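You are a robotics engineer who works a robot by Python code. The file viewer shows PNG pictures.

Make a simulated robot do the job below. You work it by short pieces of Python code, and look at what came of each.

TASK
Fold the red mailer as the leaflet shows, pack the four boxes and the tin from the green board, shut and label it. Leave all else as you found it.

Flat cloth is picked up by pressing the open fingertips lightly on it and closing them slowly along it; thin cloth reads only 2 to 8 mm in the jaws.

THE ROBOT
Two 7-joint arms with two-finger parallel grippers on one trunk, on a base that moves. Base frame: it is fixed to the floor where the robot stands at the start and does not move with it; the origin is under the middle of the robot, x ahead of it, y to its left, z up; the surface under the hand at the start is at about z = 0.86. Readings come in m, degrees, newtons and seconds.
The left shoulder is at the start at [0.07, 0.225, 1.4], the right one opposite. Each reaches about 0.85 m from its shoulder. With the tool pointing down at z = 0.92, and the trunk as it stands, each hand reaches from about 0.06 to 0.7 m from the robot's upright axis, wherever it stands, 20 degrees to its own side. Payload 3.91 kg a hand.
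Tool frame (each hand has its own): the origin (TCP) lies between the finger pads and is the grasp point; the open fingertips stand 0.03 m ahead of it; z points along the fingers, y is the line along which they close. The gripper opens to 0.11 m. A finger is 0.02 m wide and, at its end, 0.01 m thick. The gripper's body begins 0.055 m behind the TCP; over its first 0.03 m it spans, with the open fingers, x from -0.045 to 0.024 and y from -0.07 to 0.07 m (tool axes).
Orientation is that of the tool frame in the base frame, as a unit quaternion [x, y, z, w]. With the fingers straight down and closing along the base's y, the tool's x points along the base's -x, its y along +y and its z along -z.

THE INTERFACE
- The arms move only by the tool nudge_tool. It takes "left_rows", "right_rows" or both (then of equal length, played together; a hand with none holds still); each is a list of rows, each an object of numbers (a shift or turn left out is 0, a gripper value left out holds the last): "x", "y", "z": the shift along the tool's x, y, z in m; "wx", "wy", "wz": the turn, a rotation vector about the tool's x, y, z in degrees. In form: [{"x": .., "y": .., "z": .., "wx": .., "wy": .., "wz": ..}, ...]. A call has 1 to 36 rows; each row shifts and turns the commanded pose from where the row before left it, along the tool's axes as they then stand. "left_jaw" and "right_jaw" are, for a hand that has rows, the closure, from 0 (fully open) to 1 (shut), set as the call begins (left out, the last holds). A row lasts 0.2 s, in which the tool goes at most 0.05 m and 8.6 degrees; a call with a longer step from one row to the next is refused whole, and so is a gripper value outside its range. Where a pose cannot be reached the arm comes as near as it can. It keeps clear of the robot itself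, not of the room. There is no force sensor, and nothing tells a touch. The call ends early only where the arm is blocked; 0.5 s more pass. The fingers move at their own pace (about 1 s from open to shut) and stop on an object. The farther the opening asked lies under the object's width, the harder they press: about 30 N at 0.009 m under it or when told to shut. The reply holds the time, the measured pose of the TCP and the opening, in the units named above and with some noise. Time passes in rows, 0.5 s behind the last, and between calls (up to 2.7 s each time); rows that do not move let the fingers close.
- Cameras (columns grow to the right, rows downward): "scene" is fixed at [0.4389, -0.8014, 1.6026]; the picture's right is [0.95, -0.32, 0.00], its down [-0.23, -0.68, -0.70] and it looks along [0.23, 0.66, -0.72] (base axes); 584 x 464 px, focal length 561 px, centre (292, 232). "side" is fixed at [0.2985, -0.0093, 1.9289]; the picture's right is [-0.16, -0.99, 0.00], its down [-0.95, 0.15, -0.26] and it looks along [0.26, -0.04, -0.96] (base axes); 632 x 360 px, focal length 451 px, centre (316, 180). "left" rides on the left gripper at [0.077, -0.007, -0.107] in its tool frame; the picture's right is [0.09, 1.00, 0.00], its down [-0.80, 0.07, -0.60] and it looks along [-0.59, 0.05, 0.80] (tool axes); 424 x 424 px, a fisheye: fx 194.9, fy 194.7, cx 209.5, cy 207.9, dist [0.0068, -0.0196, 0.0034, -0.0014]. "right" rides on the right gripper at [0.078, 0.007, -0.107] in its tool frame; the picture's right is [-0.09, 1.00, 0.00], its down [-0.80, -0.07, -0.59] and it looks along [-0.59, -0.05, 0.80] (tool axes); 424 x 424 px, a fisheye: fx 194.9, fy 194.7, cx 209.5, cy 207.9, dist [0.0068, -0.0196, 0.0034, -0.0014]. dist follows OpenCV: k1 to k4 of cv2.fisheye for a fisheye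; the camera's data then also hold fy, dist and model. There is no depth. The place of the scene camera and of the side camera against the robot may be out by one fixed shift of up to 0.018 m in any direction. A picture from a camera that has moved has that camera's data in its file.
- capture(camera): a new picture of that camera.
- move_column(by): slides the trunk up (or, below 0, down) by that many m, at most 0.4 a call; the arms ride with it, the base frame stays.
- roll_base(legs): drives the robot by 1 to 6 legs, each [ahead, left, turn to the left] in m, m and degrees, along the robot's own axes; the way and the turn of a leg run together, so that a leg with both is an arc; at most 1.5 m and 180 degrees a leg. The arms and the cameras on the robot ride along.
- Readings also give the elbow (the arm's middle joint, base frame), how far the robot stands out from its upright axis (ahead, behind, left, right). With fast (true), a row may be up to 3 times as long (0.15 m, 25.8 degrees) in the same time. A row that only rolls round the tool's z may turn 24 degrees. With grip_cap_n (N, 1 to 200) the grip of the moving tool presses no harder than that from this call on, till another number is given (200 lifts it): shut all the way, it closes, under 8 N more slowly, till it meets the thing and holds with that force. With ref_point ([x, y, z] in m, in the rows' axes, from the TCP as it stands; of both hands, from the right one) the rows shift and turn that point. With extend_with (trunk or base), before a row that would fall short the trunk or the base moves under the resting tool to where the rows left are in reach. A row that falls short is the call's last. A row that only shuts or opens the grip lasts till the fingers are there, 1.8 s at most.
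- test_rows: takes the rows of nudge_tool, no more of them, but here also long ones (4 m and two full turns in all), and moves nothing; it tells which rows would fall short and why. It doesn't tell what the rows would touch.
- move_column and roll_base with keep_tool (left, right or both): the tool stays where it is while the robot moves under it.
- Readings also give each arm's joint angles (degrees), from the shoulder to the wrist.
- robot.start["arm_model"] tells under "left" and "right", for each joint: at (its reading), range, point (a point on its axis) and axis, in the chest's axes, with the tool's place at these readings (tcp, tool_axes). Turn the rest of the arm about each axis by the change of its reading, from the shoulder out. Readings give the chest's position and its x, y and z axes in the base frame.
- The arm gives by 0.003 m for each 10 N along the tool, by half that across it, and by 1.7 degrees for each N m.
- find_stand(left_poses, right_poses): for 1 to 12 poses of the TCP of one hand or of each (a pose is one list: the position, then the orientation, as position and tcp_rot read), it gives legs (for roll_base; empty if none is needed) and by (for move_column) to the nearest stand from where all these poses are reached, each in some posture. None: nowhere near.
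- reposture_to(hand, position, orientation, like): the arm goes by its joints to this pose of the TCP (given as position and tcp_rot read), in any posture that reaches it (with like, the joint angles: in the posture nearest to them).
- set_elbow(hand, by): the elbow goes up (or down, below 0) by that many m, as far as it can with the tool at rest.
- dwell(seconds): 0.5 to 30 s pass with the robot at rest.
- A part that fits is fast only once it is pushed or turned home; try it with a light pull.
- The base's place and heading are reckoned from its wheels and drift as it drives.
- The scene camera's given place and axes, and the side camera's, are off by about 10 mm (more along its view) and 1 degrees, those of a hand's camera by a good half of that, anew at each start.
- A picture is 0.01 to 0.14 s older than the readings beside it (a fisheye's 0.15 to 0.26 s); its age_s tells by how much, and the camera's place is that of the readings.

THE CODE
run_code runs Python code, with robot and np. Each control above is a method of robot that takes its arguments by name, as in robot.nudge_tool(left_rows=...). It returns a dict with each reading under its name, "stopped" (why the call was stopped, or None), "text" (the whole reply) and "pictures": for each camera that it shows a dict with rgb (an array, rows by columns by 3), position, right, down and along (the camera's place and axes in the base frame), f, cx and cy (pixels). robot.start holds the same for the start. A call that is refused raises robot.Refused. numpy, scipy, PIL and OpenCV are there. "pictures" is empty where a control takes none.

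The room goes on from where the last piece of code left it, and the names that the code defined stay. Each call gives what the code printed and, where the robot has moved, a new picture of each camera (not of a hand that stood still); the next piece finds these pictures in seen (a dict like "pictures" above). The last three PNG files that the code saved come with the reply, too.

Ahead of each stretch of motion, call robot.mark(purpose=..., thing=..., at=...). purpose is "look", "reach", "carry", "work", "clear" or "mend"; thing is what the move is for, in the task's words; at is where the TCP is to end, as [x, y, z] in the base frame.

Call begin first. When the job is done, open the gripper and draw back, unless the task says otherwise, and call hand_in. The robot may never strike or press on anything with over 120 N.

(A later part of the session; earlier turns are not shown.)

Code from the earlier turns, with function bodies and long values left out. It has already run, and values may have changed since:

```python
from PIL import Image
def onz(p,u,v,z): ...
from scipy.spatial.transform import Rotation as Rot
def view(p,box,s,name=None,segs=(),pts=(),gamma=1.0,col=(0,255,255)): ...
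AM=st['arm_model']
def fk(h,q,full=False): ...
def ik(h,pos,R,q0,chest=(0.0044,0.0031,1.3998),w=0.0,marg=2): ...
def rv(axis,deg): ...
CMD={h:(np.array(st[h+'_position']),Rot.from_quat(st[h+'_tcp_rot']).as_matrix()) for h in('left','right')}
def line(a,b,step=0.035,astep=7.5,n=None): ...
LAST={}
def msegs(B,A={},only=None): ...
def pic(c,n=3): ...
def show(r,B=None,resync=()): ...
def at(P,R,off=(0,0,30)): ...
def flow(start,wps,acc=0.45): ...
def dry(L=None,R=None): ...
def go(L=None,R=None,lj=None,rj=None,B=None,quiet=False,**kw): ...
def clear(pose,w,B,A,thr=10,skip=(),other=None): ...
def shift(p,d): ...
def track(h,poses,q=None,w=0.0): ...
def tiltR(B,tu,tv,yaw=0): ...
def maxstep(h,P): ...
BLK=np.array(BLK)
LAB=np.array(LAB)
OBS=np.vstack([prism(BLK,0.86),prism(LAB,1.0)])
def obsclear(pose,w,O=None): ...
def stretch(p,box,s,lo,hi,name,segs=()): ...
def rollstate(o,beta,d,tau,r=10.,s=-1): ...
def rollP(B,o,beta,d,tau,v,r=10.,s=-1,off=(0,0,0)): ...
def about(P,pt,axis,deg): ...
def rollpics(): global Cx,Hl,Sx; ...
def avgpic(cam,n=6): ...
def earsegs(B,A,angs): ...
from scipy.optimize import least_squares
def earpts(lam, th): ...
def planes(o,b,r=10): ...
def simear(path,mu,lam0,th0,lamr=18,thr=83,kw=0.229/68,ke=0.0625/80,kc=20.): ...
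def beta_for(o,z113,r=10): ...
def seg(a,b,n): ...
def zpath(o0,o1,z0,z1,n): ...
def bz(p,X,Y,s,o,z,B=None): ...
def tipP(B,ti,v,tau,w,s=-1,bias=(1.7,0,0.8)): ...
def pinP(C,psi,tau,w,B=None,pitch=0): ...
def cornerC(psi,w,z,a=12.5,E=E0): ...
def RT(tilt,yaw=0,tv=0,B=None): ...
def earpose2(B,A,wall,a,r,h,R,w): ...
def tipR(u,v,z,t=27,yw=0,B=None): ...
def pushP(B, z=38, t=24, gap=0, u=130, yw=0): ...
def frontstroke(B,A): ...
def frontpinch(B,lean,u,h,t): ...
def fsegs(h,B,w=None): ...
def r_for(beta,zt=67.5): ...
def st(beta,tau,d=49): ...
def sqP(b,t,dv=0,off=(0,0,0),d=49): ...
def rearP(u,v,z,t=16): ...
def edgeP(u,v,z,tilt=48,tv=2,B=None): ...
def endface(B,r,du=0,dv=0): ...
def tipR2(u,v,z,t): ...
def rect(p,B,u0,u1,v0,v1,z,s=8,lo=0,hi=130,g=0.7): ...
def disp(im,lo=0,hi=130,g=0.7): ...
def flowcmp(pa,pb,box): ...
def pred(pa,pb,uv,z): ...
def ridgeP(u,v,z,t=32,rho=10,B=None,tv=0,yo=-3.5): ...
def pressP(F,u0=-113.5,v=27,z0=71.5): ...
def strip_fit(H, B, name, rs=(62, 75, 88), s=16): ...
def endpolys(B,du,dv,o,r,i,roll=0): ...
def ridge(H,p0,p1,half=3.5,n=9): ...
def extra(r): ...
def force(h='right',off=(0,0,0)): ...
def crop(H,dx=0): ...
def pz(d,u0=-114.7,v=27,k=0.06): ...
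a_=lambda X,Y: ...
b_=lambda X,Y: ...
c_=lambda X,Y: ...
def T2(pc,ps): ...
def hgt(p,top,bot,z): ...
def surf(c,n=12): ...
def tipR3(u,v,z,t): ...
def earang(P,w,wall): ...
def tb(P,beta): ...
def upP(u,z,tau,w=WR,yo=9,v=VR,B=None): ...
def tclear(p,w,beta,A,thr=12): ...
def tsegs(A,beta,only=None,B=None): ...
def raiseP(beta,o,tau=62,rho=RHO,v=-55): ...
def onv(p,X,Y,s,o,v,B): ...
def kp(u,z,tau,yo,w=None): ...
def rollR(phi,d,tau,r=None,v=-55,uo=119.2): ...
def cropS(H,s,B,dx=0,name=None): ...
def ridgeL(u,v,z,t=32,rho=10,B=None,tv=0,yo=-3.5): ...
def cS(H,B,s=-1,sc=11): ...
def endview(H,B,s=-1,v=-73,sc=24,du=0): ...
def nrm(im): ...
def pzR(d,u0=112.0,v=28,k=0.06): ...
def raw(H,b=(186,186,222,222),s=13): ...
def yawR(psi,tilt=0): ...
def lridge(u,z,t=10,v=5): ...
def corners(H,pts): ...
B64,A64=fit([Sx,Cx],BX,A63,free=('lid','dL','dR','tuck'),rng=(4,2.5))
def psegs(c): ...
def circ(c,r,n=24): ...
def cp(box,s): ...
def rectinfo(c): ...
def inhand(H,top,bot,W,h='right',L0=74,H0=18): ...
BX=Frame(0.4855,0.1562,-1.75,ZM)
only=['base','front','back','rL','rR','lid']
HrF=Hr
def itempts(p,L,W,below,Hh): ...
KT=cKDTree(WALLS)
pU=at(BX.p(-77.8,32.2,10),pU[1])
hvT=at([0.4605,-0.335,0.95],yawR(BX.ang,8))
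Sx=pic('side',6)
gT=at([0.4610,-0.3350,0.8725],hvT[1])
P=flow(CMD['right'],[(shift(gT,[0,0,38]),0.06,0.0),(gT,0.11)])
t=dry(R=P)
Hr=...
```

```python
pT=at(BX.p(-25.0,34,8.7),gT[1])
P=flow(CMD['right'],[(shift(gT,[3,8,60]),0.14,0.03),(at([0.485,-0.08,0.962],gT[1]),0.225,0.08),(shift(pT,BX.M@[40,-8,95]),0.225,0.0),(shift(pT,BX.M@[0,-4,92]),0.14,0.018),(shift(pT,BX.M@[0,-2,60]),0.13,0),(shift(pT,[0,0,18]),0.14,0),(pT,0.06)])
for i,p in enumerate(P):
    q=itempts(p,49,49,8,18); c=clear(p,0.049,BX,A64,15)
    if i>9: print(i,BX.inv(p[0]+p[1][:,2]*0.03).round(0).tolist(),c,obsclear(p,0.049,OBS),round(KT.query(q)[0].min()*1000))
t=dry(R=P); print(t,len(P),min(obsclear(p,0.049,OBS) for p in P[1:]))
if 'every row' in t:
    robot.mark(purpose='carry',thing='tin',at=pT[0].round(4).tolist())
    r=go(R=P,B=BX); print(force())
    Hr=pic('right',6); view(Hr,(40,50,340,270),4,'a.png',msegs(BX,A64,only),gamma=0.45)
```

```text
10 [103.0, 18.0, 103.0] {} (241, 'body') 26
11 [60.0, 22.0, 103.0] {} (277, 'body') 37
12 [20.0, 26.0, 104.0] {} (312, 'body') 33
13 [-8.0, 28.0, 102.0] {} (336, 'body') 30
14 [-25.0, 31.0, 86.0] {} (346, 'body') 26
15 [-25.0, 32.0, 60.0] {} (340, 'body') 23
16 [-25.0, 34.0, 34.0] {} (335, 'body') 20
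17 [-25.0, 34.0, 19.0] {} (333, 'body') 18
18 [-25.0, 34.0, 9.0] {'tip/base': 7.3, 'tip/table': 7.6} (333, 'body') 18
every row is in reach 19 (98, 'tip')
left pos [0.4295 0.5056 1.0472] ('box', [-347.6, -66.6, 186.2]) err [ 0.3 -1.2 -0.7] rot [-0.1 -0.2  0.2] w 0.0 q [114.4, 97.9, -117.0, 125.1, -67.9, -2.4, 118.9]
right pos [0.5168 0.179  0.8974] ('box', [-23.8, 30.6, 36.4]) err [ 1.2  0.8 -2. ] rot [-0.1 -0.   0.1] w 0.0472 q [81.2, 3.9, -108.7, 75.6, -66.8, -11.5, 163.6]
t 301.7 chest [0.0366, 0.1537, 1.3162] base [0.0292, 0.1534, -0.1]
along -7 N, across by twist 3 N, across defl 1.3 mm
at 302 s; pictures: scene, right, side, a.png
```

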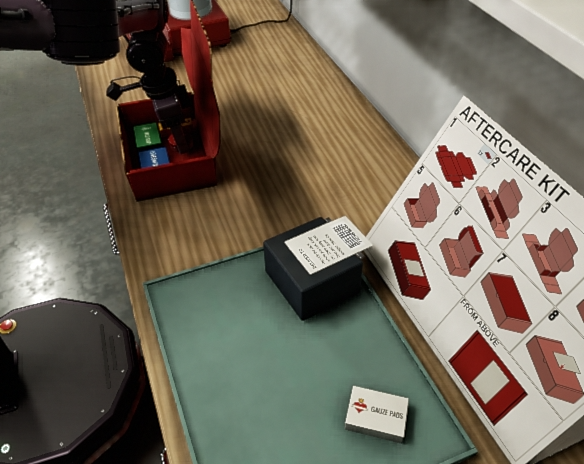

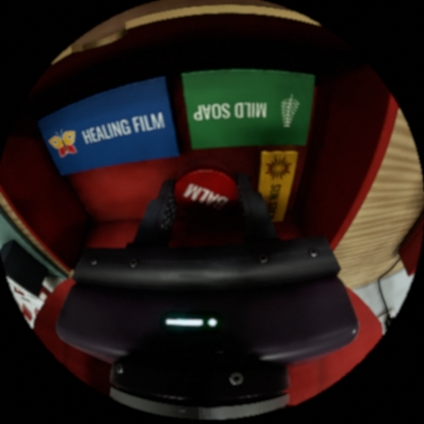

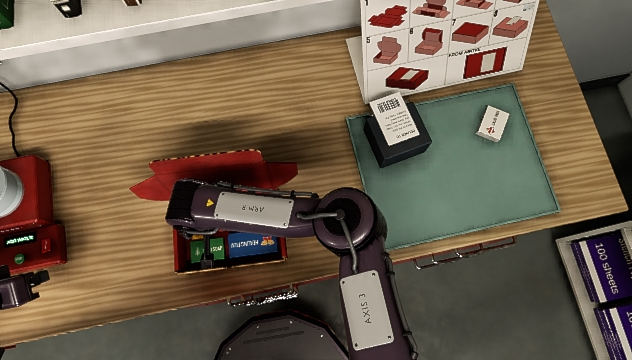

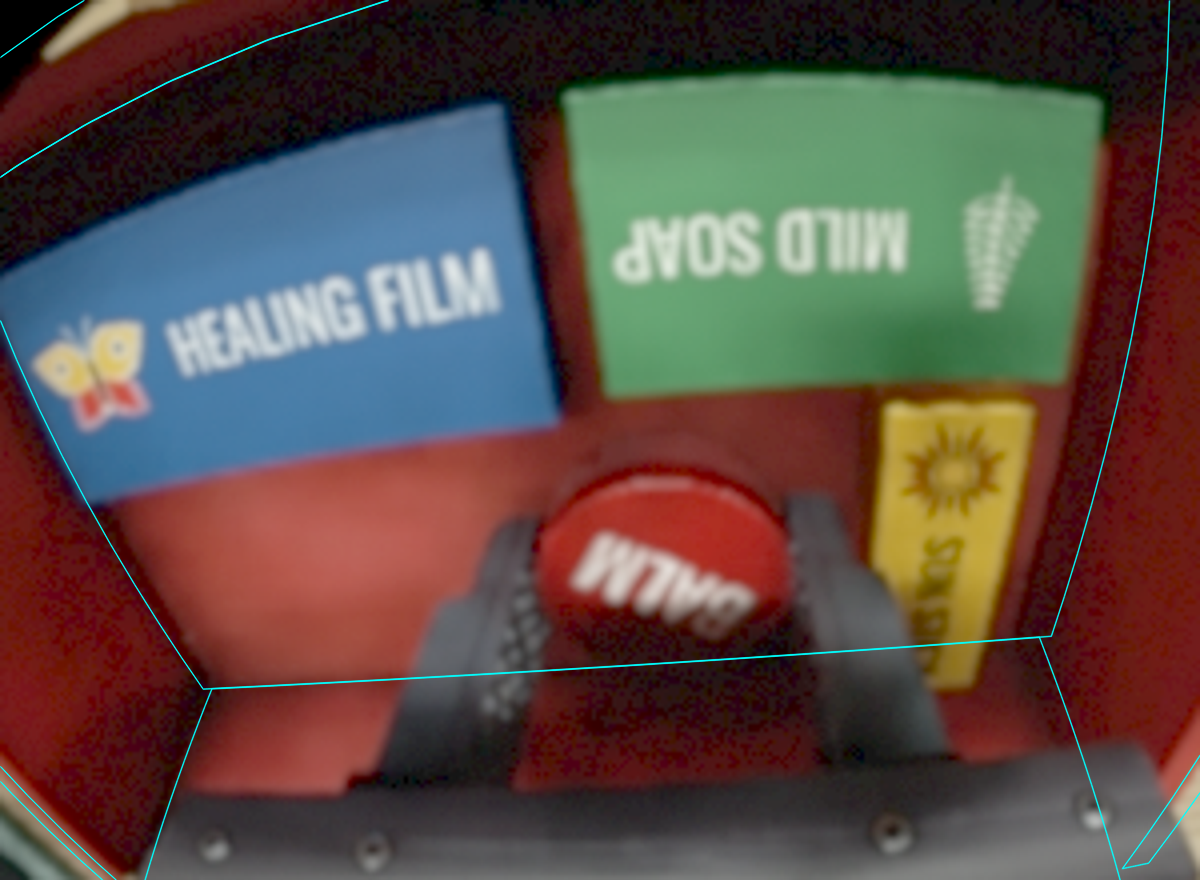

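```python
fz=cp((60,135),12); gc=[fz(138,150),fz(722,308),fz(675,738),fz(152,578)]
for z in(0.882,0.886,0.89): print(z,rectinfo([onz(HrF,*q,z) for q in gc]))
GA=np.array([0.6465,-0.5062])
def tr_(h,poses,q,ch):
    out=[]
    for p in poses:
        q,e,er=ik(h,p[0],p[1],q,ch,w=0.0,marg=0.5); out.append((q,e,er))
    return out
q0=np.array(LAST['r']['right_joint angles'])
gG=at([*GA,0.874],yawR(55.6,8)); pG=at(BX.p(53,36,11),yawR(BX.ang,8))
lab=np.array(LAB); print(lab, np.array(BLK))
gL=at([0.721,-0.2425,0.941],yawR(12,10)); pLb=at(BX.p(20,46,72),yawR(BX.ang,10))
for by in(0.02,0.0,-0.02,-0.04):
    for cz in(1.32,):
        ch=np.array([0.036,by-0.002,cz]); s=''
        seq=[('G+',shift(gG,[0,0,70])),('G',gG),('p+',shift(pG,[0,0,90])),('p',pG),('L',gL),('L+',shift(gL,[0,0,40])),('Lp',pLb)]
        q=q0.copy(); cur=CMD['right']
        for n,p in seq:
            t=tr_('right',line(cur,p),q,ch); q=t[-1][0]; cur=p; s+=' %s J4=%d J5=%d e=%.0f |'%(n,q[3],q[4],t[-1][1])
        print(by,cz,s)
```

```text
0.882 (array([ 0.6511, -0.5045,  0.882 ]), array([76.9, 56.8, 75.8, 57.8]), np.float64(146.0))
0.886 (array([ 0.6477, -0.5056,  0.886 ]), array([75.4, 55.7, 74.3, 56.7]), np.float64(146.0))
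0.89 (array([ 0.6443, -0.5067,  0.89  ]), array([73.9, 54.6, 72.9, 55.5]), np.float64(146.0))
[[ 0.61010776 -0.22579121  0.9463099 ]
 [ 0.62639251 -0.30205848  0.94498823]
 [ 0.73867101 -0.27756112  0.94489471]
 [ 0.72356521 -0.20214586  0.94477917]] [[ 0.58266547 -0.21059198  0.93908602]
 [ 0.60607448 -0.32569649  0.94314496]
 [ 0.70997379 -0.30441748  0.94244115]
 [ 0.68578166 -0.18956983  0.94229371]]
0.02 1.32  G+ J4=13 J5=-49 e=0 | G J4=7 J5=-33 e=4 | p+ J4=79 J5=-49 e=0 | p J4=69 J5=-46 e=0 | L J4=41 J5=-54 e=0 | L+ J4=43 J5=-59 e=0 | Lp J4=68 J5=-48 e=0 |
0.0 1.32  G+ J4=27 J5=-49 e=0 | G J4=8 J5=-35 e=0 | p+ J4=76 J5=-44 e=0 | p J4=66 J5=-41 e=0 | L J4=42 J5=-53 e=0 | L+ J4=45 J5=-58 e=0 | Lp J4=65 J5=-44 e=0 |
-0.02 1.32  G+ J4=29 J5=-57 e=0 | G J4=20 J5=-41 e=0 | p+ J4=73 J5=-36 e=0 | p J4=64 J5=-33 e=0 | L J4=44 J5=-50 e=0 | L+ J4=47 J5=-54 e=0 | Lp J4=62 J5=-36 e=0 |
-0.04 1.32  G+ J4=34 J5=-60 e=0 | G J4=26 J5=-45 e=0 | p+ J4=71 J5=-23 e=0 | p J4=61 J5=-21 e=0 | L J4=48 J5=-41 e=0 | L+ J4=51 J5=-43 e=0 | Lp J4=63 J5=-6 e=3 |
at 302 s; pictures: none, as the robot has not moved
```

```python
EZ=np.array([0,0,1.])
def lidax(al,B=None,back=86):
    B=B or BX; a=np.radians(al); b=np.radians(back)
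    return B.p(0,76+69*np.cos(b),69*np.sin(b)),-np.cos(a)*B.v+np.sin(a)*EZ,-np.sin(a)*B.v-np.cos(a)*EZ
def mkR(z,x): 
    z=z/np.linalg.norm(z); x=x-z*(x@z); x/=np.linalg.norm(x); return np.stack([x,np.cross(z,x),z],1)
def flapP(sg,th,al=95,g=40,st=92,dt=19.5,back_=0,B=None):
    B=B or BX; H,s,n=lidax(al,B); t=np.radians(th); d=sg*np.cos(t)*B.u+np.sin(t)*n; g=np.radians(g)
    z=-(np.cos(g)*s+np.sin(g)*d); R=mkR(z,-np.sin(g)*s+np.cos(g)*d)
    return at(H+(sg*107.5*B.u+st*s+dt*d-back_*z)/1000,R)
def tuckP(sg,be,al=95,g=35,ut=30,dt=14,back_=0,B=None):
    B=B or BX; H,s,n=lidax(al,B); b=np.radians(be); t=np.cos(b)*s+np.sin(b)*n; g=np.radians(g)
    z=-(np.cos(g)*t+np.sin(g)*sg*B.u); R=mkR(z,-np.sin(g)*t+np.cos(g)*sg*B.u)
    return at(H+(150*s+sg*ut*B.u+dt*t-back_*z)/1000,R)
def AL(al,be,tl,tr_,A=None): return {**(A or A64),'back':86,'lid':94-al,'tuck':be,'dL':tl,'dR':tr_}
def run(h,name_poses,q,ch):
    cur=name_poses[0][1]; s=''
    for n,ps in name_poses[1:]:
        ps=ps if isinstance(ps,list) else line(cur,ps)
        t=tr_(h,ps,q,ch); q=t[-1][0]; cur=ps[-1]; s+='   %-8s %s err %.0f %.0f\n'%(n,np.round(q).astype(int).tolist(),max(x[1] for x in t),max(x[2] for x in t))
    print(s,end=''); return q
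qL=np.array(LAST['r']['left_joint angles']); qR=np.array(LAST['r']['right_joint angles'])
for by,cz in((0.153,1.32),(0.153,1.42),(0.06,1.36)):
    ch=np.array([0.036,by-0.002,cz]); print('by',by,'cz',cz,'LEFT')
    run('left',[('',CMD['left']),('tuck pre',tuckP(-1,4,back_=70)),('tuck',tuckP(-1,4)),('fold',[tuckP(-1,b) for b in range(4,116,8)]),('unfold',[tuckP(-1,b) for b in range(108,55,-8)]),('out',tuckP(-1,58,back_=70)),('flap pre',flapP(-1,15,back_=60)),('flap',flapP(-1,15)),('fold',[flapP(-1,t) for t in range(15,99,7)]),('lower',[flapP(-1,97,a) for a in range(95,40,-6)])],qL,ch)
    print('RIGHT')
    run('right',[('',CMD['right']),('up',shift(pG,[0,0,95])),('flap pre',flapP(1,0,back_=60)),('flap',flapP(1,0)),('fold',[flapP(1,t) for t in range(0,99,7)]),('lower',[flapP(1,97,a) for a in range(95,40,-6)]),('out',flapP(1,90,42,back_=60)),('V',at(BX.p(20,-35,160),tiltR(BX,0,15,90))),('shut',at(BX.p(20,-70,72),tiltR(BX,0,15,90))),('lab+',shift(gL,[0,0,40])),('lab',gL)],qR,ch)
```

```text
by 0.153 cz 1.32 LEFT
   tuck pre [115, 38, -114, 87, -51, 42, 62] err 0 0
   tuck     [107, 34, -114, 87, -45, 35, 65] err 0 0
   fold     [68, 42, -130, 104, 70, -11, -38] err 0 0
   unfold   [98, 56, -121, 123, -4, -23, 24] err 0 0
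   out      [106, 71, -121, 134, -14, -19, 26] err 0 0
   flap pre [107, 57, -118, 95, -44, 34, 64] err 0 0
   flap     [100, 51, -117, 94, -38, 29, 67] err 0 0
   fold     [80, 39, -88, 114, -78, -42, 160] err 0 0
   lower    [83, 12, -146, 114, -22, -114, 171] err 4 2
RIGHT
   up       [91, 20, -103, 94, -75, -7, 165] err 0 0
   flap pre [102, 51, -112, 85, -53, 42, 49] err 0 0
   flap     [95, 47, -111, 86, -47, 37, 53] err 0 0
   fold     [81, 34, -88, 111, -83, -42, 171] err 7 4
   lower    [82, 10, -146, 113, -14, -114, 166] err 8 4
   out      [83, 12, -146, 123, -22, -114, 165] err 17 8
   V        [116, 10, -117, 115, -63, 0, 104] err 9 4
   shut     [105, 4, -125, 114, -58, -13, 108] err 0 0
   lab+     [97, 25, -142, 35, -49, 40, 105] err 0 0
   lab      [91, 23, -142, 30, -45, 41, 107] err 0 0
by 0.153 cz 1.42 LEFT
   tuck pre [107, 37, -121, 87, -39, 36, 61] err 0 0
   tuck     [99, 31, -121, 84, -34, 31, 63] err 0 0
   fold     [56, 30, -132, 81, 77, -8, -31] err 0 0
   unfold   [86, 48, -128, 113, 14, -23, 14] err 0 0
   out      [93, 63, -131, 126, 9, -21, 11] err 0 0
   flap pre [98, 52, -125, 90, -31, 31, 62] err 0 0
   flap     [90, 45, -123, 85, -25, 27, 64] err 0 0
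   fold     [72, 39, -97, 107, -55, -50, 144] err 0 0
   lower    [67, 6, -146, 93, -20, -112, 171] err 11 8
RIGHT
   up       [81, 17, -110, 85, -65, -14, 160] err 0 0
   flap pre [97, 45, -125, 81, -33, 42, 52] err 0 0
   flap     [90, 40, -124, 78, -29, 37, 55] err 0 0
   fold     [61, 31, -83, 102, -74, -60, 159] err 0 0
   lower    [65, 4, -146, 91, -18, -113, 171] err 5 4
   out      [65, 6, -146, 100, -26, -114, 171] err 14 7
   V        [80, 16, -102, 104, -78, -27, 89] err 7 4
   shut     [71, 14, -110, 99, -67, -37, 86] err 0 0
   lab+     [77, 16, -145, 12, -38, 48, 110] err 0 0
   lab      [71, 15, -146, 9, -30, 47, 115] err 5 2
by 0.06 cz 1.36 LEFT
   tuck pre [113, 47, -118, 85, -55, 44, 47] err 0 0
   tuck     [105, 44, -117, 86, -48, 37, 51] err 0 0
   fold     [60, 53, -126, 98, 69, 4, -31] err 0 0
   unfold   [91, 71, -122, 120, 0, -10, 11] err 0 0
   out      [97, 88, -120, 130, -12, -4, 10] err 0 0
   flap pre [101, 62, -117, 85, -50, 39, 48] err 0 0
   flap     [94, 58, -115, 85, -42, 35, 51] err 0 0
   fold     [86, 57, -103, 118, -54, -39, 140] err 0 0
   lower    [12, 45, -89, 101, 83, -13, 40] err 0 0
RIGHT
   up       [81, 3, -97, 75, -78, -15, 164] err 0 0
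   flap pre [91, 42, -103, 85, -49, 31, 56] err 0 0
   flap     [85, 36, -103, 82, -45, 27, 57] err 0 0
   fold     [72, 16, -86, 96, -83, -52, 171] err 11 5
   lower    [72, -5, -145, 95, 0, -114, 151] err 10 5
   out      [74, -5, -146, 105, -5, -114, 151] err 13 6
   V        [10, -19, -32, 99, -53, -114, -6] err 4 2
   shut     [9, -6, -43, 96, -53, -101, 7] err 0 0
   lab+     [47, 7, 10, 50, -27, -88, 2] err 0 0
   lab      [46, 8, 8, 44, -25, -81, 1] err 0 0
at 302 s; pictures: none, as the robot has not moved
```

```python
def trw(h,poses,q,ch,w=6.0):
    lo,hi=np.array(AM[h]['range']).T; out=[]
    for p in poses:
        tp=p[0]-ch; q0=q.copy()
        def f(q):
            a,Rt=fk(h,q); m=np.minimum(q-lo,hi-q)
            return np.r_[(a-tp)*1000,Rot.from_matrix(p[1].T@Rt).as_rotvec()*200,(q-q0)*0.004,np.maximum(0,25-m)*0.03]
        s=least_squares(f,np.clip(q0,lo+.6,hi-.6),bounds=(lo+.5,hi-.5),max_nfev=40); q=s.x
        out.append((q,np.linalg.norm(s.fun[:3]),np.min(np.minimum(q-lo,hi-q)),np.abs(q-q0).max()))
    return out
def rep(h,segs,q,ch,cur=None):
    for n,ps in segs:
        ps=ps if isinstance(ps,list) else line(cur,ps)
        t=trw(h,ps,q,ch); q=t[-1][0]; cur=ps[-1]
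        print('   %-8s %s err %.0f marg %.0f step %.0f'%(n,np.round(q).astype(int).tolist(),max(x[1] for x in t),min(x[2] for x in t),max(x[3] for x in t)))
    return q
for bx,by,cz in((0.03,0.15,1.32),(0.03,0.15,1.42),(-0.05,0.15,1.32),(-0.05,0.15,1.40)):
    ch=np.array([bx+0.006,by-0.002,cz]); print(bx,by,cz,'RIGHT')
    rep('right',[('up',shift(pG,[0,0,95])),('flap pre',flapP(1,0,back_=60)),('flap',flapP(1,0)),('fold',[flapP(1,t) for t in range(0,99,7)]),('lower',[flapP(1,97,a) for a in range(95,40,-6)]),('out',flapP(1,90,42,back_=55)),('V',at(BX.p(20,-35,160),tiltR(BX,0,15,90)))],qR,ch,CMD['right'])
```

```text
0.03 0.15 1.32 RIGHT
   up       [97, 18, -110, 95, -70, -3, 168] err 0 marg 4 step 6
   flap pre [108, 49, -122, 87, -44, 45, 55] err 0 marg 11 step 9
   flap     [101, 45, -120, 87, -38, 39, 58] err 0 marg 26 step 4
   fold     [81, 33, -88, 111, -83, -42, 171] err 8 marg 1 step 13
   lower    [82, 9, -146, 113, -13, -114, 165] err 8 marg 1 step 39
   out      [83, 12, -146, 122, -21, -114, 165] err 16 marg 1 step 5
   V        [119, 8, -120, 115, -59, 2, 106] err 8 marg 1 step 20
0.03 0.15 1.42 RIGHT
   up       [78, 17, -105, 84, -68, -17, 157] err 0 marg 15 step 14
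   flap pre [95, 46, -121, 80, -37, 40, 50] err 0 marg 21 step 9
   flap     [88, 41, -120, 78, -32, 36, 52] err 0 marg 27 step 4
   fold     [46, 29, -65, 101, -76, -69, 147] err 0 marg 8 step 25
   lower    [65, 4, -146, 91, -18, -113, 171] err 5 marg 1 step 22
   out      [65, 6, -146, 99, -26, -114, 171] err 12 marg 1 step 4
   V        [100, 7, -123, 107, -60, -14, 99] err 6 marg 1 step 118
-0.05 0.15 1.32 RIGHT
   up       [97, 10, -115, 74, -66, 6, 157] err 0 marg 15 step 19
   flap pre [103, 33, -122, 61, -46, 56, 49] err 0 marg 21 step 11
   flap     [96, 31, -119, 61, -42, 50, 52] err 0 marg 27 step 3
   fold     [89, 26, -97, 94, -75, -36, 165] err 0 marg 7 step 11
   lower    [86, 8, -146, 103, -14, -105, 166] err 0 marg 1 step 19
   out      [84, 10, -146, 111, -24, -112, 169] err 0 marg 1 step 6
   V        [115, 8, -122, 99, -59, 5, 92] err 2 marg 1 step 102
-0.05 0.15 1.4 RIGHT
   up       [85, 9, -113, 66, -63, -2, 151] err 0 marg 17 step 35
   flap pre [93, 31, -122, 55, -39, 54, 48] err 0 marg 25 step 10
   flap     [87, 27, -120, 53, -36, 50, 50] err 0 marg 26 step 3
   fold     [70, 27, -87, 88, -66, -49, 149] err 0 marg 18 step 10
   lower    [73, 4, -146, 86, -19, -102, 171] err 4 marg 1 step 15
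   out      [72, 5, -146, 95, -25, -110, 171] err 6 marg 1 step 5
   V        [100, 8, -121, 93, -59, -6, 87] err 9 marg 1 step 121
at 302 s; pictures: none, as the robot has not moved
```

```python
def jac(h,q):
    p0,R0=fk(h,q); J=np.zeros((6,7))
    for i in range(7):
        d=q.copy(); d[i]+=0.01; p,R=fk(h,d); J[:3,i]=(p-p0)*1000/0.01; J[3:,i]=Rot.from_matrix(R@R0.T).as_rotvec()*200/0.01
    return J
def newton(h,pose,q,ch,n=4):
    for k in range(n):
        p,R=fk(h,q); e=np.r_[(pose[0]-ch-p)*1000,Rot.from_matrix(pose[1]@R.T).as_rotvec()*200]
        if np.abs(e).max()<0.05: break
        q=q+np.linalg.lstsq(jac(h,q),e,rcond=1e-4)[0]
    return q
def manifold(h,pose,q,ch,step=8,lim=True):
    lo,hi=np.array(AM[h]['range']).T; q=newton(h,pose,q,ch,8); res=[q]
    for sg in(1,-1):
        c=q.copy(); prev=None; seg=[]
        for k in range(70):
            n=np.linalg.svd(jac(h,c))[2][-1]
            if prev is None: n=n*np.sign(n[2])*sg
            elif n@prev<0: n=-n
            prev=n; c=newton(h,pose,c+n*step,ch)
            if np.min(np.minimum(c-lo,hi-c)[:6])<-3: break
            seg.append(c)
        res=res+seg if sg==1 else seg[::-1]+res
    return np.array(res)
for cz in(1.32,1.42):
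    ch=np.array([0.036,0.148,cz]); print('cz',cz)
    for n,p,q in(('flap0',flapP(1,0),[101,45,-120,87,-38,39,58]),('flap45',flapP(1,45),[95,45,-110,100,-50,0,100]),('flap97',flapP(1,97),[81,33,-88,111,-78,-42,165])):
        M=manifold('right',p,np.array(q,float),ch); print(' ',n)
        for q in M[::max(1,len(M)//9)].tolist()+[M[-1]]: print('     ',np.round(q).astype(int).tolist())
```

```text
cz 1.32
  flap0
      [116, 36, -148, 90, -9, 44, 76]
      [112, 40, -139, 89, -19, 43, 70]
      [107, 43, -130, 88, -29, 41, 64]
      [101, 45, -120, 87, -38, 39, 58]
      [95, 47, -110, 86, -47, 36, 53]
      [88, 47, -100, 84, -55, 33, 48]
      [81, 47, -89, 82, -62, 29, 43]
      [75, 46, -78, 81, -69, 24, 40]
      [68, 44, -67, 79, -76, 19, 36]
      [62, 41, -56, 77, -82, 13, 33]
      [59, 39, -50, 75, -85, 10, 32]
  flap45
      [123, 44, -145, 116, -18, -2, 113]
      [116, 50, -135, 115, -25, -3, 109]
      [108, 54, -125, 115, -32, -5, 105]
      [99, 57, -114, 115, -37, -7, 102]
      [90, 59, -102, 114, -42, -8, 99]
      [80, 59, -91, 114, -47, -10, 96]
      [71, 59, -79, 113, -52, -12, 94]
      [61, 57, -68, 113, -56, -15, 91]
      [53, 55, -56, 112, -61, -17, 88]
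      [44, 51, -45, 111, -67, -21, 86]
      [37, 46, -35, 110, -73, -25, 83]
      [32, 39, -25, 109, -80, -30, 80]
      [29, 35, -20, 108, -84, -33, 78]
  flap97
      [134, -4, -149, 117, -36, -12, 206]
      [132, 0, -146, 116, -41, -13, 203]
      [129, 4, -142, 116, -45, -15, 201]
      [126, 8, -139, 116, -50, -17, 198]
      [122, 11, -135, 115, -54, -19, 196]
      [119, 14, -131, 115, -58, -21, 194]
      [115, 17, -127, 114, -62, -23, 192]
      [112, 20, -123, 114, -66, -25, 190]
      [108, 23, -118, 113, -69, -28, 188]
      [104, 25, -114, 113, -73, -30, 186]
      [99, 26, -109, 112, -76, -32, 184]
      [95, 28, -104, 112, -80, -35, 183]
      [91, 29, -99, 111, -83, -37, 181]
      [86, 29, -94, 111, -86, -40, 180]
      [82, 29, -89, 110, -90, -43, 179]
      [82, 29, -89, 110, -90, -43, 179]
cz 1.42
  flap0
      [101, 31, -149, 80, 1, 40, 75]
      [98, 35, -141, 80, -10, 40, 68]
      [94, 38, -132, 79, -20, 39, 61]
      [89, 40, -122, 78, -29, 37, 54]
      [84, 42, -113, 77, -38, 34, 48]
      [78, 42, -102, 75, -47, 31, 42]
      [72, 42, -92, 73, -54, 27, 37]
      [66, 41, -81, 71, -62, 23, 31]
      [60, 40, -70, 69, -68, 17, 27]
      [55, 37, -59, 67, -75, 11, 23]
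      [50, 34, -48, 64, -80, 4, 19]
      [46, 30, -38, 62, -86, -5, 16]
      [46, 30, -38, 62, -86, -5, 16]
  flap45
      [105, 40, -145, 107, -8, -8, 106]
      [95, 48, -130, 106, -18, -9, 98]
      [83, 53, -113, 106, -26, -11, 91]
      [69, 55, -96, 105, -33, -14, 85]
      [56, 55, -79, 105, -39, -16, 80]
      [42, 52, -61, 104, -46, -20, 74]
      [30, 47, -44, 103, -53, -25, 68]
      [20, 38, -29, 102, -61, -31, 61]
      [14, 27, -15, 100, -69, -40, 53]
      [11, 14, -2, 99, -77, -50, 44]
      [10, 0, 10, 97, -84, -61, 36]
      [10, -4, 14, 97, -85, -65, 33]
  flap97
      [112, 0, -147, 107, -43, -26, 199]
      [93, 21, -122, 104, -60, -40, 180]
      [68, 31, -92, 102, -71, -55, 163]
      [43, 30, -62, 102, -73, -71, 141]
      [25, 27, -45, 105, -53, -80, 109]
      [18, 27, -45, 109, -19, -82, 76]
      [15, 25, -49, 109, 17, -82, 44]
      [15, 19, -52, 106, 51, -80, 11]
      [9, 4, -43, 102, 73, -71, -24]
      [-1, -22, -23, 103, 69, -51, -49]
      [-1, -22, -23, 103, 69, -51, -49]
at 302 s; pictures: none, as the robot has not moved
```

```python
def foldpath(sg,th0=0,n1=14,n2=7,a1=95,a2=78,a3=42,g=40):
    P=[]
    for k in range(1,n1+1):
        t=k/n1; P.append(flapP(sg,th0+(97-th0)*t,a1+(a2-a1)*t**2,g))
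    for k in range(1,n2+1): P.append(flapP(sg,97,a2+(a3-a2)*k/n2,g))
    return P
for bx,by,cz in((0.03,0.15,1.42),(0.03,0.10,1.42),(-0.03,0.15,1.40),(0.03,0.15,1.36)):
    ch=np.array([bx+0.006,by-0.002,cz])
    M=manifold('right',flapP(1,0),np.array([89,40,-122,78,-29,37,54.]),ch)
    for j3 in(-110,-90,-70):
        q=M[np.argmin(np.abs(M[:,2]-j3))]; print(bx,by,cz,np.round(q).astype(int).tolist())
        FP=foldpath(1)
        rep('right',[('fold',FP[:14]),('lower',FP[14:]),('out',flapP(1,90,42,back_=55))],q,ch,flapP(1,0))
```

```text
0.03 0.15 1.42 [84, 42, -113, 77, -38, 34, 48]
   fold     [63, 39, -111, 114, 0, -79, 113] err 0 marg 27 step 9
   lower    [66, 4, -146, 92, -18, -113, 171] err 4 marg 1 step 25
   out      [65, 6, -146, 99, -26, -114, 171] err 12 marg 1 step 4
0.03 0.15 1.42 [72, 42, -92, 73, -54, 27, 37]
   fold     [60, 39, -111, 113, 16, -79, 97] err 0 marg 27 step 10
   lower    [66, 4, -146, 92, -18, -113, 171] err 4 marg 1 step 33
   out      [65, 6, -146, 99, -26, -114, 171] err 12 marg 1 step 4
0.03 0.15 1.42 [60, 40, -70, 69, -68, 17, 27]
   fold     [57, 39, -111, 113, 29, -78, 85] err 0 marg 25 step 14
   lower    [-15, 11, -50, 86, 60, 13, 21] err 29 marg 1 step 82
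   out      [-23, 16, -52, 92, 59, 18, 16] err 0 marg 25 step 4
0.03 0.1 1.42 [82, 37, -110, 77, -38, 30, 52]
   fold     [58, 30, -103, 109, -12, -83, 119] err 0 marg 31 step 9
   lower    [65, -2, -146, 87, -15, -112, 168] err 0 marg 1 step 18
   out      [63, -1, -146, 94, -24, -114, 170] err 9 marg 1 step 5
0.03 0.1 1.42 [70, 37, -89, 74, -54, 23, 40]
   fold     [58, 31, -106, 109, 5, -83, 105] err 0 marg 31 step 9
   lower    [65, -2, -146, 87, -15, -112, 168] err 0 marg 1 step 28
   out      [63, -1, -146, 94, -24, -114, 170] err 9 marg 1 step 5
0.03 0.1 1.42 [59, 34, -68, 69, -68, 12, 30]
   fold     [57, 30, -108, 108, 17, -83, 95] err 0 marg 25 step 11
   lower    [65, -2, -146, 87, -15, -112, 168] err 0 marg 1 step 33
   out      [63, -1, -146, 94, -24, -114, 170] err 9 marg 1 step 5
-0.03 0.15 1.4 [84, 31, -110, 58, -46, 43, 42]
   fold     [60, 38, -96, 107, -18, -73, 118] err 0 marg 36 step 9
   lower    [73, 4, -146, 90, -19, -105, 171] err 3 marg 1 step 24
   out      [70, 6, -146, 97, -25, -113, 171] err 5 marg 1 step 4
-0.03 0.15 1.4 [76, 30, -91, 51, -63, 34, 28]
   fold     [54, 39, -92, 107, -4, -74, 102] err 0 marg 25 step 10
   lower    [-5, 11, -52, 84, 59, 5, 22] err 0 marg 4 step 37
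   out      [-13, 18, -54, 92, 59, 9, 16] err 0 marg 25 step 4
-0.03 0.15 1.4 [69, 26, -71, 43, -76, 21, 16]
   fold     [52, 39, -91, 107, 0, -74, 97] err 0 marg 21 step 18
   lower    [-6, 11, -52, 84, 59, 5, 22] err 0 marg 4 step 35
   out      [-13, 18, -54, 92, 59, 9, 16] err 0 marg 25 step 4
0.03 0.15 1.36 [91, 45, -111, 83, -43, 35, 51]
   fold     [52, 40, -82, 119, -49, -84, 139] err 0 marg 21 step 10
   lower    [76, 8, -146, 105, -18, -114, 170] err 2 marg 1 step 19
   out      [76, 10, -146, 113, -25, -114, 170] err 15 marg 1 step 4
0.03 0.15 1.36 [78, 46, -90, 79, -59, 28, 41]
   fold     [52, 41, -83, 120, -40, -83, 130] err 0 marg 21 step 9
   lower    [76, 8, -146, 105, -18, -114, 170] err 2 marg 1 step 18
   out      [76, 10, -146, 113, -25, -114, 170] err 15 marg 1 step 4
0.03 0.15 1.36 [65, 43, -68, 76, -73, 18, 33]
   fold     [52, 42, -84, 120, -35, -83, 127] err 0 marg 21 step 14
   lower    [76, 8, -146, 105, -18, -114, 170] err 2 marg 1 step 18
   out      [76, 10, -146, 113, -25, -114, 170] err 15 marg 1 step 4
at 302 s; pictures: none, as the robot has not moved
```

```python
import time
def rod(a,t):
    K=np.array([[0,-a[2],a[1]],[a[2],0,-a[0]],[-a[1],a[0],0]]); return np.eye(3)+np.sin(t)*K+(1-np.cos(t))*K@K
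MOD={h:(np.array(AM[h]['at']),np.array(AM[h]['point']),np.array([a/np.linalg.norm(a) for a in np.array(AM[h]['axis'])]),fk(h,np.array(AM[h]['at']))) for h in('left','right')}
def fkj(h,q):
    a0,P,Ax,(p0,R0)=MOD[h]; R=np.eye(3); t=np.zeros(3); ax=[];ps=[]
    for i in range(7):
        ax.append(R@Ax[i]); ps.append(R@P[i]+t); Q=rod(Ax[i],np.radians(q[i]-a0[i])); t=t+R@(P[i]-Q@P[i]); R=R@Q
    p=R@p0+t; ax=np.array(ax); J=np.vstack([np.cross(ax,p-np.array(ps)).T*1000,ax.T*200])*np.pi/180
    return p,R@R0,J,np.array(ps)
print(np.abs(fkj('right',qR)[0]-fk('right',qR)[0]).max(),np.abs(fkj('left',qL)[1]-fk('left',qL)[1]).max())
def rvec(R): 
    w=np.array([R[2,1]-R[1,2],R[0,2]-R[2,0],R[1,0]-R[0,1]])/2; s=np.linalg.norm(w); return w*(np.arctan2(s,(np.trace(R)-1)/2)/s if s>1e-9 else 1)
def solve3(h,pose,q,ch,fix=2,n=25):
    idx=[i for i in range(7) if i!=fix]; q=q.copy()
    for k in range(n):
        p,R,J,_=fkj(h,q); e=np.r_[(pose[0]-ch-p)*1000,rvec(pose[1]@R.T)*200]
        if np.abs(e).max()<0.1: return q
        Ji=J[:,idx]; d=np.linalg.solve(Ji.T@Ji+1e-3*np.eye(6),Ji.T@e); q[idx]+=d*min(1,20/np.abs(d).max())
    return None
def score(h,q):
    lo,hi=np.array(AM[h]['range']).T; return min(np.min(np.minimum(q-lo,hi-q)),(q[5]+90)*0.6,q[3]-15)
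def best(h,pose,ch,seed):
    out=[]; 
    for rng_ in(range(-100,-146,-10),range(-90,10,10)):
        q=np.array(seed,float)
        for j3 in rng_:
            q2=q.copy(); q2[2]=j3; s=solve3(h,pose,q2,ch)
            if s is not None: q=s; out.append((round(score(h,s)),np.round(s).astype(int).tolist()))
    return sorted(out,key=lambda t:t[1][2])
t0=time.time()
keys=[((0,95),[89,40,-100,70,-45,37,54]),((50,90),[85,50,-100,100,-45,0,100]),((97,78),[70,35,-100,100,-40,-60,130]),((97,60),[60,30,-100,90,-10,-60,110]),((97,42),[50,30,-100,80,10,-60,100])]
for bx in(-0.03,-0.07,-0.11):
    for cz in(1.22,1.27,1.32,1.38):
        ch=np.array([bx+0.006,0.154,cz]); s='%.2f %.2f '%(bx,cz)
        for (th,al),seed in keys:
            o=best('right',flapP(1,th,al),ch,seed); ok=[q[2] for sc,q in o if sc>=10]
            s+='| %s best %s '%((min(ok),max(ok)) if ok else None,max([sc for sc,q in o],default=None))
        print(s)
print(time.time()-t0)
```

```text
2.914335439641036e-16 2.220446049250313e-16
-0.03 1.22 | (-130, -100) best 27 | (-130, -50) best 33 | None best -13 | (-50, -40) best 18 | (-60, -30) best 25 
-0.03 1.27 | (-130, -90) best 30 | (-130, -40) best 34 | None best -10 | (-50, -40) best 23 | (-60, -30) best 31 
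-0.03 1.32 | (-130, -90) best 33 | (-130, -30) best 37 | (-80, -80) best 10 | (-60, -30) best 29 | (-70, -20) best 31 
-0.03 1.38 | (-130, -80) best 37 | (-130, 0) best 42 | (-100, -30) best 23 | (-80, -30) best 31 | (-70, -20) best 30 
-0.07 1.22 | (-130, -110) best 27 | (-130, -50) best 37 | None best -2 | (-50, -40) best 22 | (-60, -30) best 29 
-0.07 1.27 | (-130, -100) best 27 | (-130, -40) best 40 | None best 7 | (-70, -30) best 28 | (-70, -30) best 31 
-0.07 1.32 | (-130, -100) best 27 | (-130, -20) best 45 | (-100, -70) best 15 | (-120, -30) best 30 | (-70, -20) best 31 
-0.07 1.38 | (-130, -110) best 27 | (-130, 0) best 47 | (-110, -30) best 21 | (-130, -20) best 31 | (-70, -20) best 29 
-0.11 1.22 | (-130, -130) best 17 | (-130, -50) best 37 | None best 9 | (-80, -30) best 26 | (-70, -30) best 31 
-0.11 1.27 | (-130, -130) best 17 | (-130, -40) best 41 | (-100, -60) best 17 | (-100, -30) best 30 | (-70, -20) best 31 
-0.11 1.32 | (-130, -130) best 17 | (-130, -20) best 46 | (-110, -30) best 20 | (-120, -30) best 31 | (-80, -20) best 30 
-0.11 1.38 | None best 7 | (-130, 0) best 47 | (-120, -30) best 21 | (-130, -20) best 35 | (-80, -20) best 30 
4.017608165740967
at 302 s; pictures: none, as the robot has not moved
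```

```python
GA=np.array([0.6480,-0.5058]); RG=yawR(56,8); DY=0.173
pre=at([GA[0]-0.004,GA[1]+DY-0.003,0.985],RG)
P=flow(pT,[(shift(pT,BX.M@[1,-6,95]),0.2,0.018),(at([0.49,-0.04,0.985],yawR(18,8)),0.225,0.07),(at([0.55,-0.27,0.99],yawR(45,8)),0.225,0.06),(pre,0.2)])
for i,p in enumerate(P): print(i,(p[0]+p[1][:,2]*0.03).round(3).tolist(),clear(p,0.055,BX,A64,15),obsclear(p,0.055,OBS))
print(maxstep('right',P),dry(R=P))
print(robot.find_stand(right_poses=[list(p[0])+list(Rot.from_matrix(p[1]).as_quat()) for p in(at([*GA,0.874],RG),at([*GA,0.96],RG))])['text'])
```

```text
0 [0.519, 0.18, 0.886] {} (334, 'body')
1 [0.517, 0.18, 0.92] {} (339, 'body')
2 [0.514, 0.176, 0.959] {} (347, 'body')
3 [0.509, 0.135, 0.969] {} (313, 'body')
4 [0.505, 0.092, 0.973] {} (276, 'fing')
5 [0.5, 0.048, 0.977] {} (237, 'fing')
6 [0.496, 0.004, 0.981] {} (199, 'tip')
7 [0.496, -0.04, 0.984] {} (161, 'tip')
8 [0.502, -0.083, 0.986] {} (123, 'tip')
9 [0.513, -0.126, 0.987] {} (87, 'tip')
10 [0.524, -0.169, 0.988] {} (61, 'tip')
11 [0.535, -0.211, 0.989] {} (55, 'tip')
12 [0.551, -0.251, 0.989] {} (51, 'tip')
13 [0.575, -0.284, 0.989] {} (45, 'tip')
14 [0.606, -0.309, 0.987] {} (44, 'tip')
15 [0.632, -0.327, 0.986] {} (41, 'tip')
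16 [0.644, -0.336, 0.985] {} (41, 'tip')
(np.float64(0.044), np.float64(5.0)) every row is in reach
legs: [[0.0, -0.3, 0.0], [0.0, 0.0, 15.0]]
by: -0.1
at 302 s; pictures: scene, side
```

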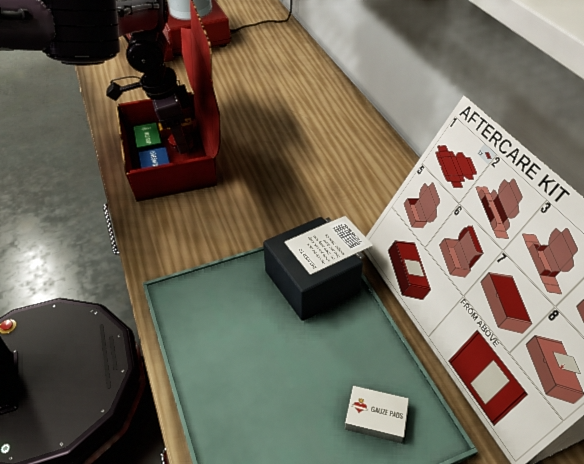

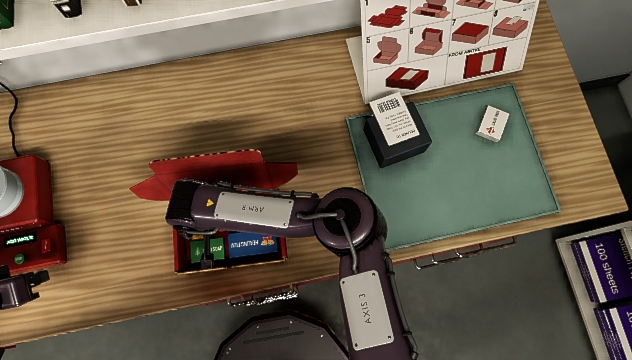

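```python
for dy in(0.173,0.19,0.21):
    pre=at([GA[0]-0.004,GA[1]+dy-0.003,0.985],RG)
    P=flow(pT,[(shift(pT,BX.M@[1,-6,95]),0.2,0.018),(at([0.49,-0.04,0.985],yawR(18,8)),0.225,0.07),(at([0.55,-0.25,0.99],yawR(45,8)),0.225,0.06),(pre,0.2)])
    D=line(pre,at([GA[0]+0.004,GA[1]+dy-0.003,0.872],RG))
    print(dy,dry(R=P+D)[:120],np.round(track('right',P+D)[-1][0]).tolist())
DY=0.21
robot.mark(purpose='reach',thing='gauze box on the green board (after letting go of the tin)',at=(pre[0]+[0,-DY,0]).round(4).tolist())
r=go(R=[pT]+P,rj=1-0.055/0.11,B=BX)
HrLab=pic('right',16);Cx=pic('scene',6);Sx=pic('side',6)
view(HrLab,(60,60,360,270),4.4,'a.png',psegs(np.array(LAB)),gamma=0.6)
view(Sx,(150,180,310,290),7,'b.png',msegs(BX,A64,only),gamma=0.6)
```

```text
0.173 every row is in reach [76.0, 27.0, -145.0, 13.0, -38.0, 57.0, 56.0]
0.19 every row is in reach [78.0, 28.0, -139.0, 16.0, -46.0, 51.0, 49.0]
0.21 every row is in reach [79.0, 29.0, -131.0, 21.0, -52.0, 43.0, 45.0]
left pos [0.4295 0.5047 1.0462] ('box', [-346.7, -66.6, 185.2]) err [ 1.2 -1.2 -1.7] rot [-0.2  0.   0.2] w 0.0 q [114.2, 98.0, -117.3, 124.9, -67.5, -2.5, 118.5]
right pos [ 0.6426 -0.3038  1.0144] ('box', [455.0, 171.1, 153.4]) err [ 1.5  1.  -0.3] rot [-0.1  0.1 -0.1] w 0.0553 q [95.2, 40.7, -119.8, 40.2, -69.9, 29.1, 37.7]
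t 306.5 chest [0.0365, 0.1521, 1.3203] base [0.0292, 0.1534, -0.1]
at 307 s; pictures: scene, right, side, a.png, b.png
```

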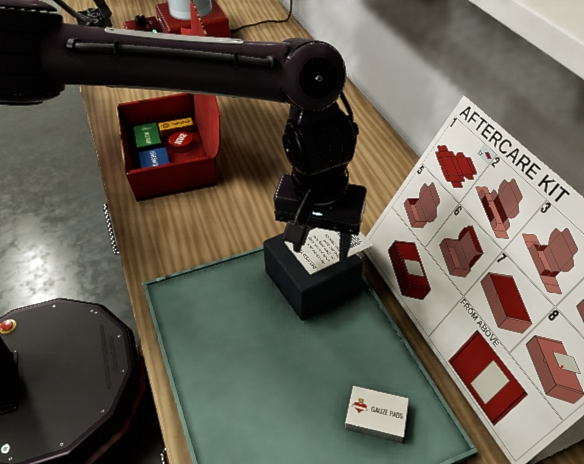

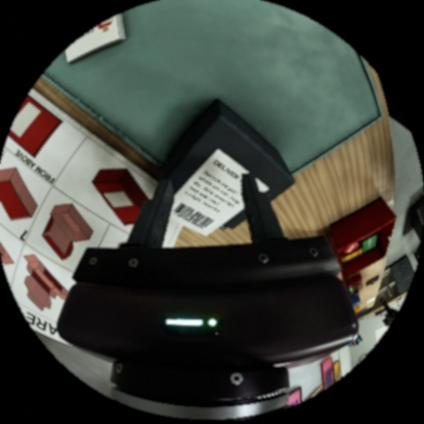

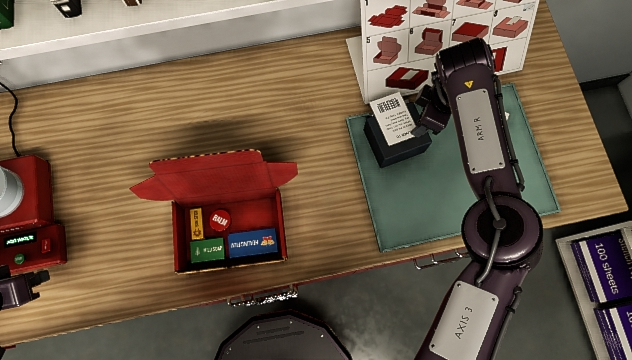

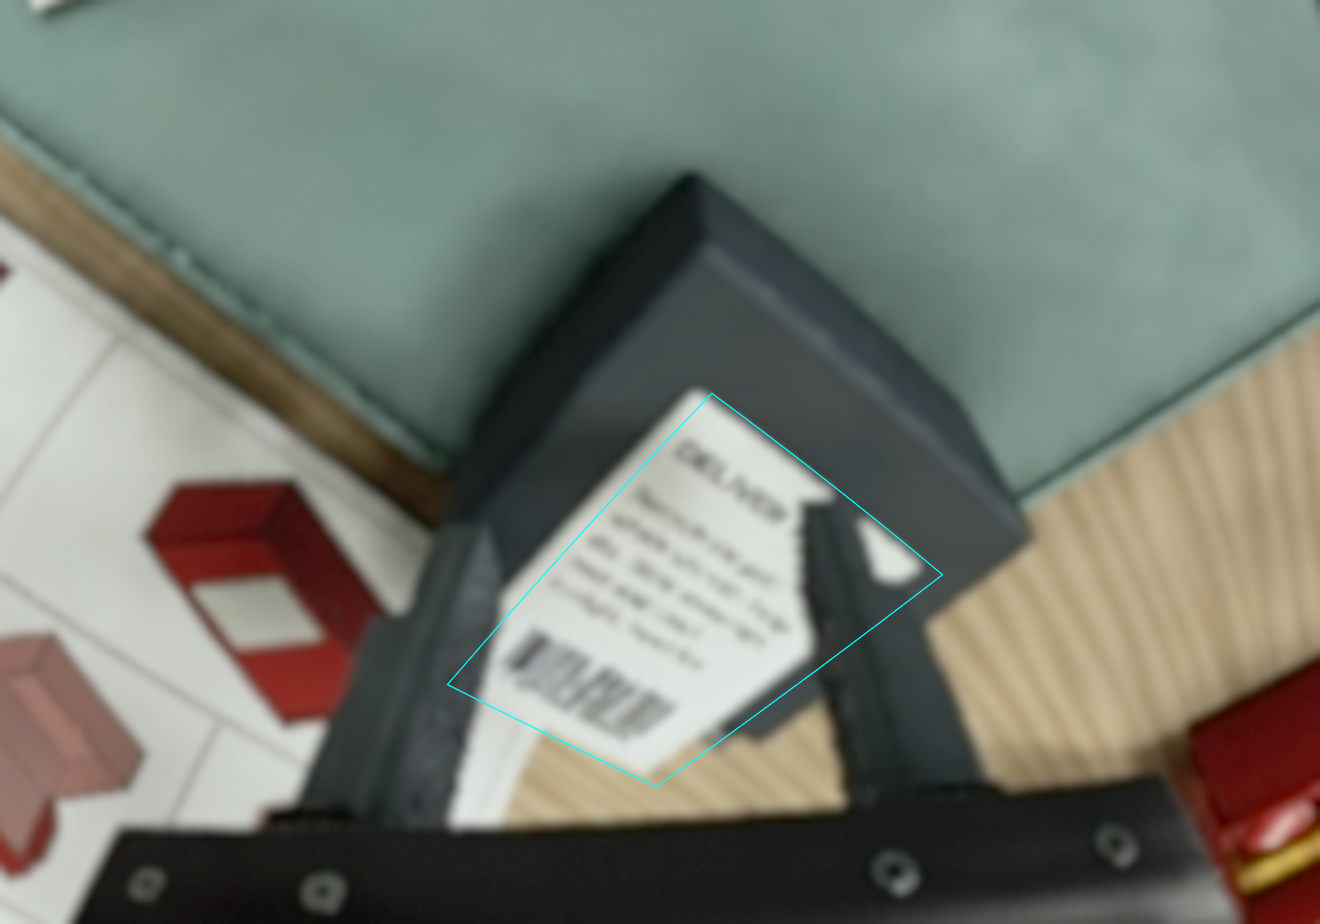

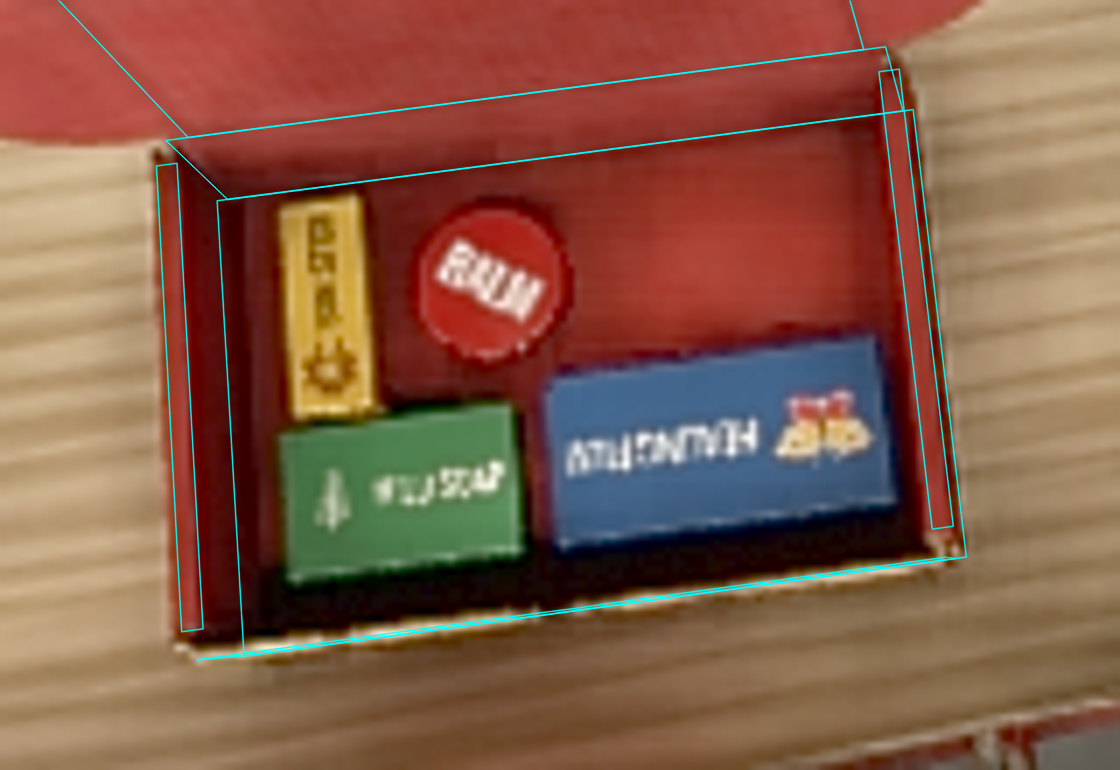

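```python
def ride(r0,r1):
    a=np.array(r0['robot x, y, heading']); b=np.array(r1['robot x, y, heading']); R=rv([0,0,1],b[2]-a[2])
    for h in CMD: CMD[h]=(np.r_[b[:2],0]+R@(CMD[h][0]-np.r_[a[:2],0]),R@CMD[h][1])
r0=LAST['r']
robot.mark(purpose='reach',thing='gauze box on the green board',at=(CMD['right'][0]+[0,-DY,0]).round(4).tolist())
r=robot.roll_base(legs=[[0.0,-DY,0.0]])
print(r['text'][:200]); ride(r0,r); show(r,BX)
Hr=pic('right',8);Hl=pic('left',8);Cx=pic('scene',6);Sx=pic('side',6)
gT4=np.array([onz(HrF,*q,0.886) for q in gc])
view(Hr,(140,80,280,210),8,'a.png',psegs(gT4),gamma=0.7)
view(Hl,(0,40,300,280),4,'b.png',msegs(BX,A64,only),gamma=0.6)
```

```text
clock: 308.8
left_position: [0.4322, 0.2972, 1.0486]
left_tcp_rot: [-0.017, 0.982, -0.103, 0.155]
left_gripper_width: 0.0
left_joint angles: [114.2, 98.0, -117.3, 124.9, -67.5, -2.5, 118.5]
left_elbow
left pos [0.4314 0.2973 1.0473] ('box', [-139.4, -58.4, 186.3]) err [-0.9 -1.2 -0.6] rot [-0.   0.   0.2] w 0.0 q [114.2, 98.0, -117.3, 124.9, -67.5, -2.5, 118.5]
right pos [ 0.642  -0.5123  1.015 ] ('box', [663.4, 176.9, 154.0]) err [-0.3  1.3  0.3] rot [-0.1  0.1 -0.2] w 0.0553 q [95.2, 40.8, -119.8, 40.1, -69.9, 29.1, 37.7]
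t 308.8 chest [0.0364, -0.055, 1.32] base [0.0298, -0.0548, -0.3]
at 309 s; pictures: scene, right, left, side, a.png, b.png
```

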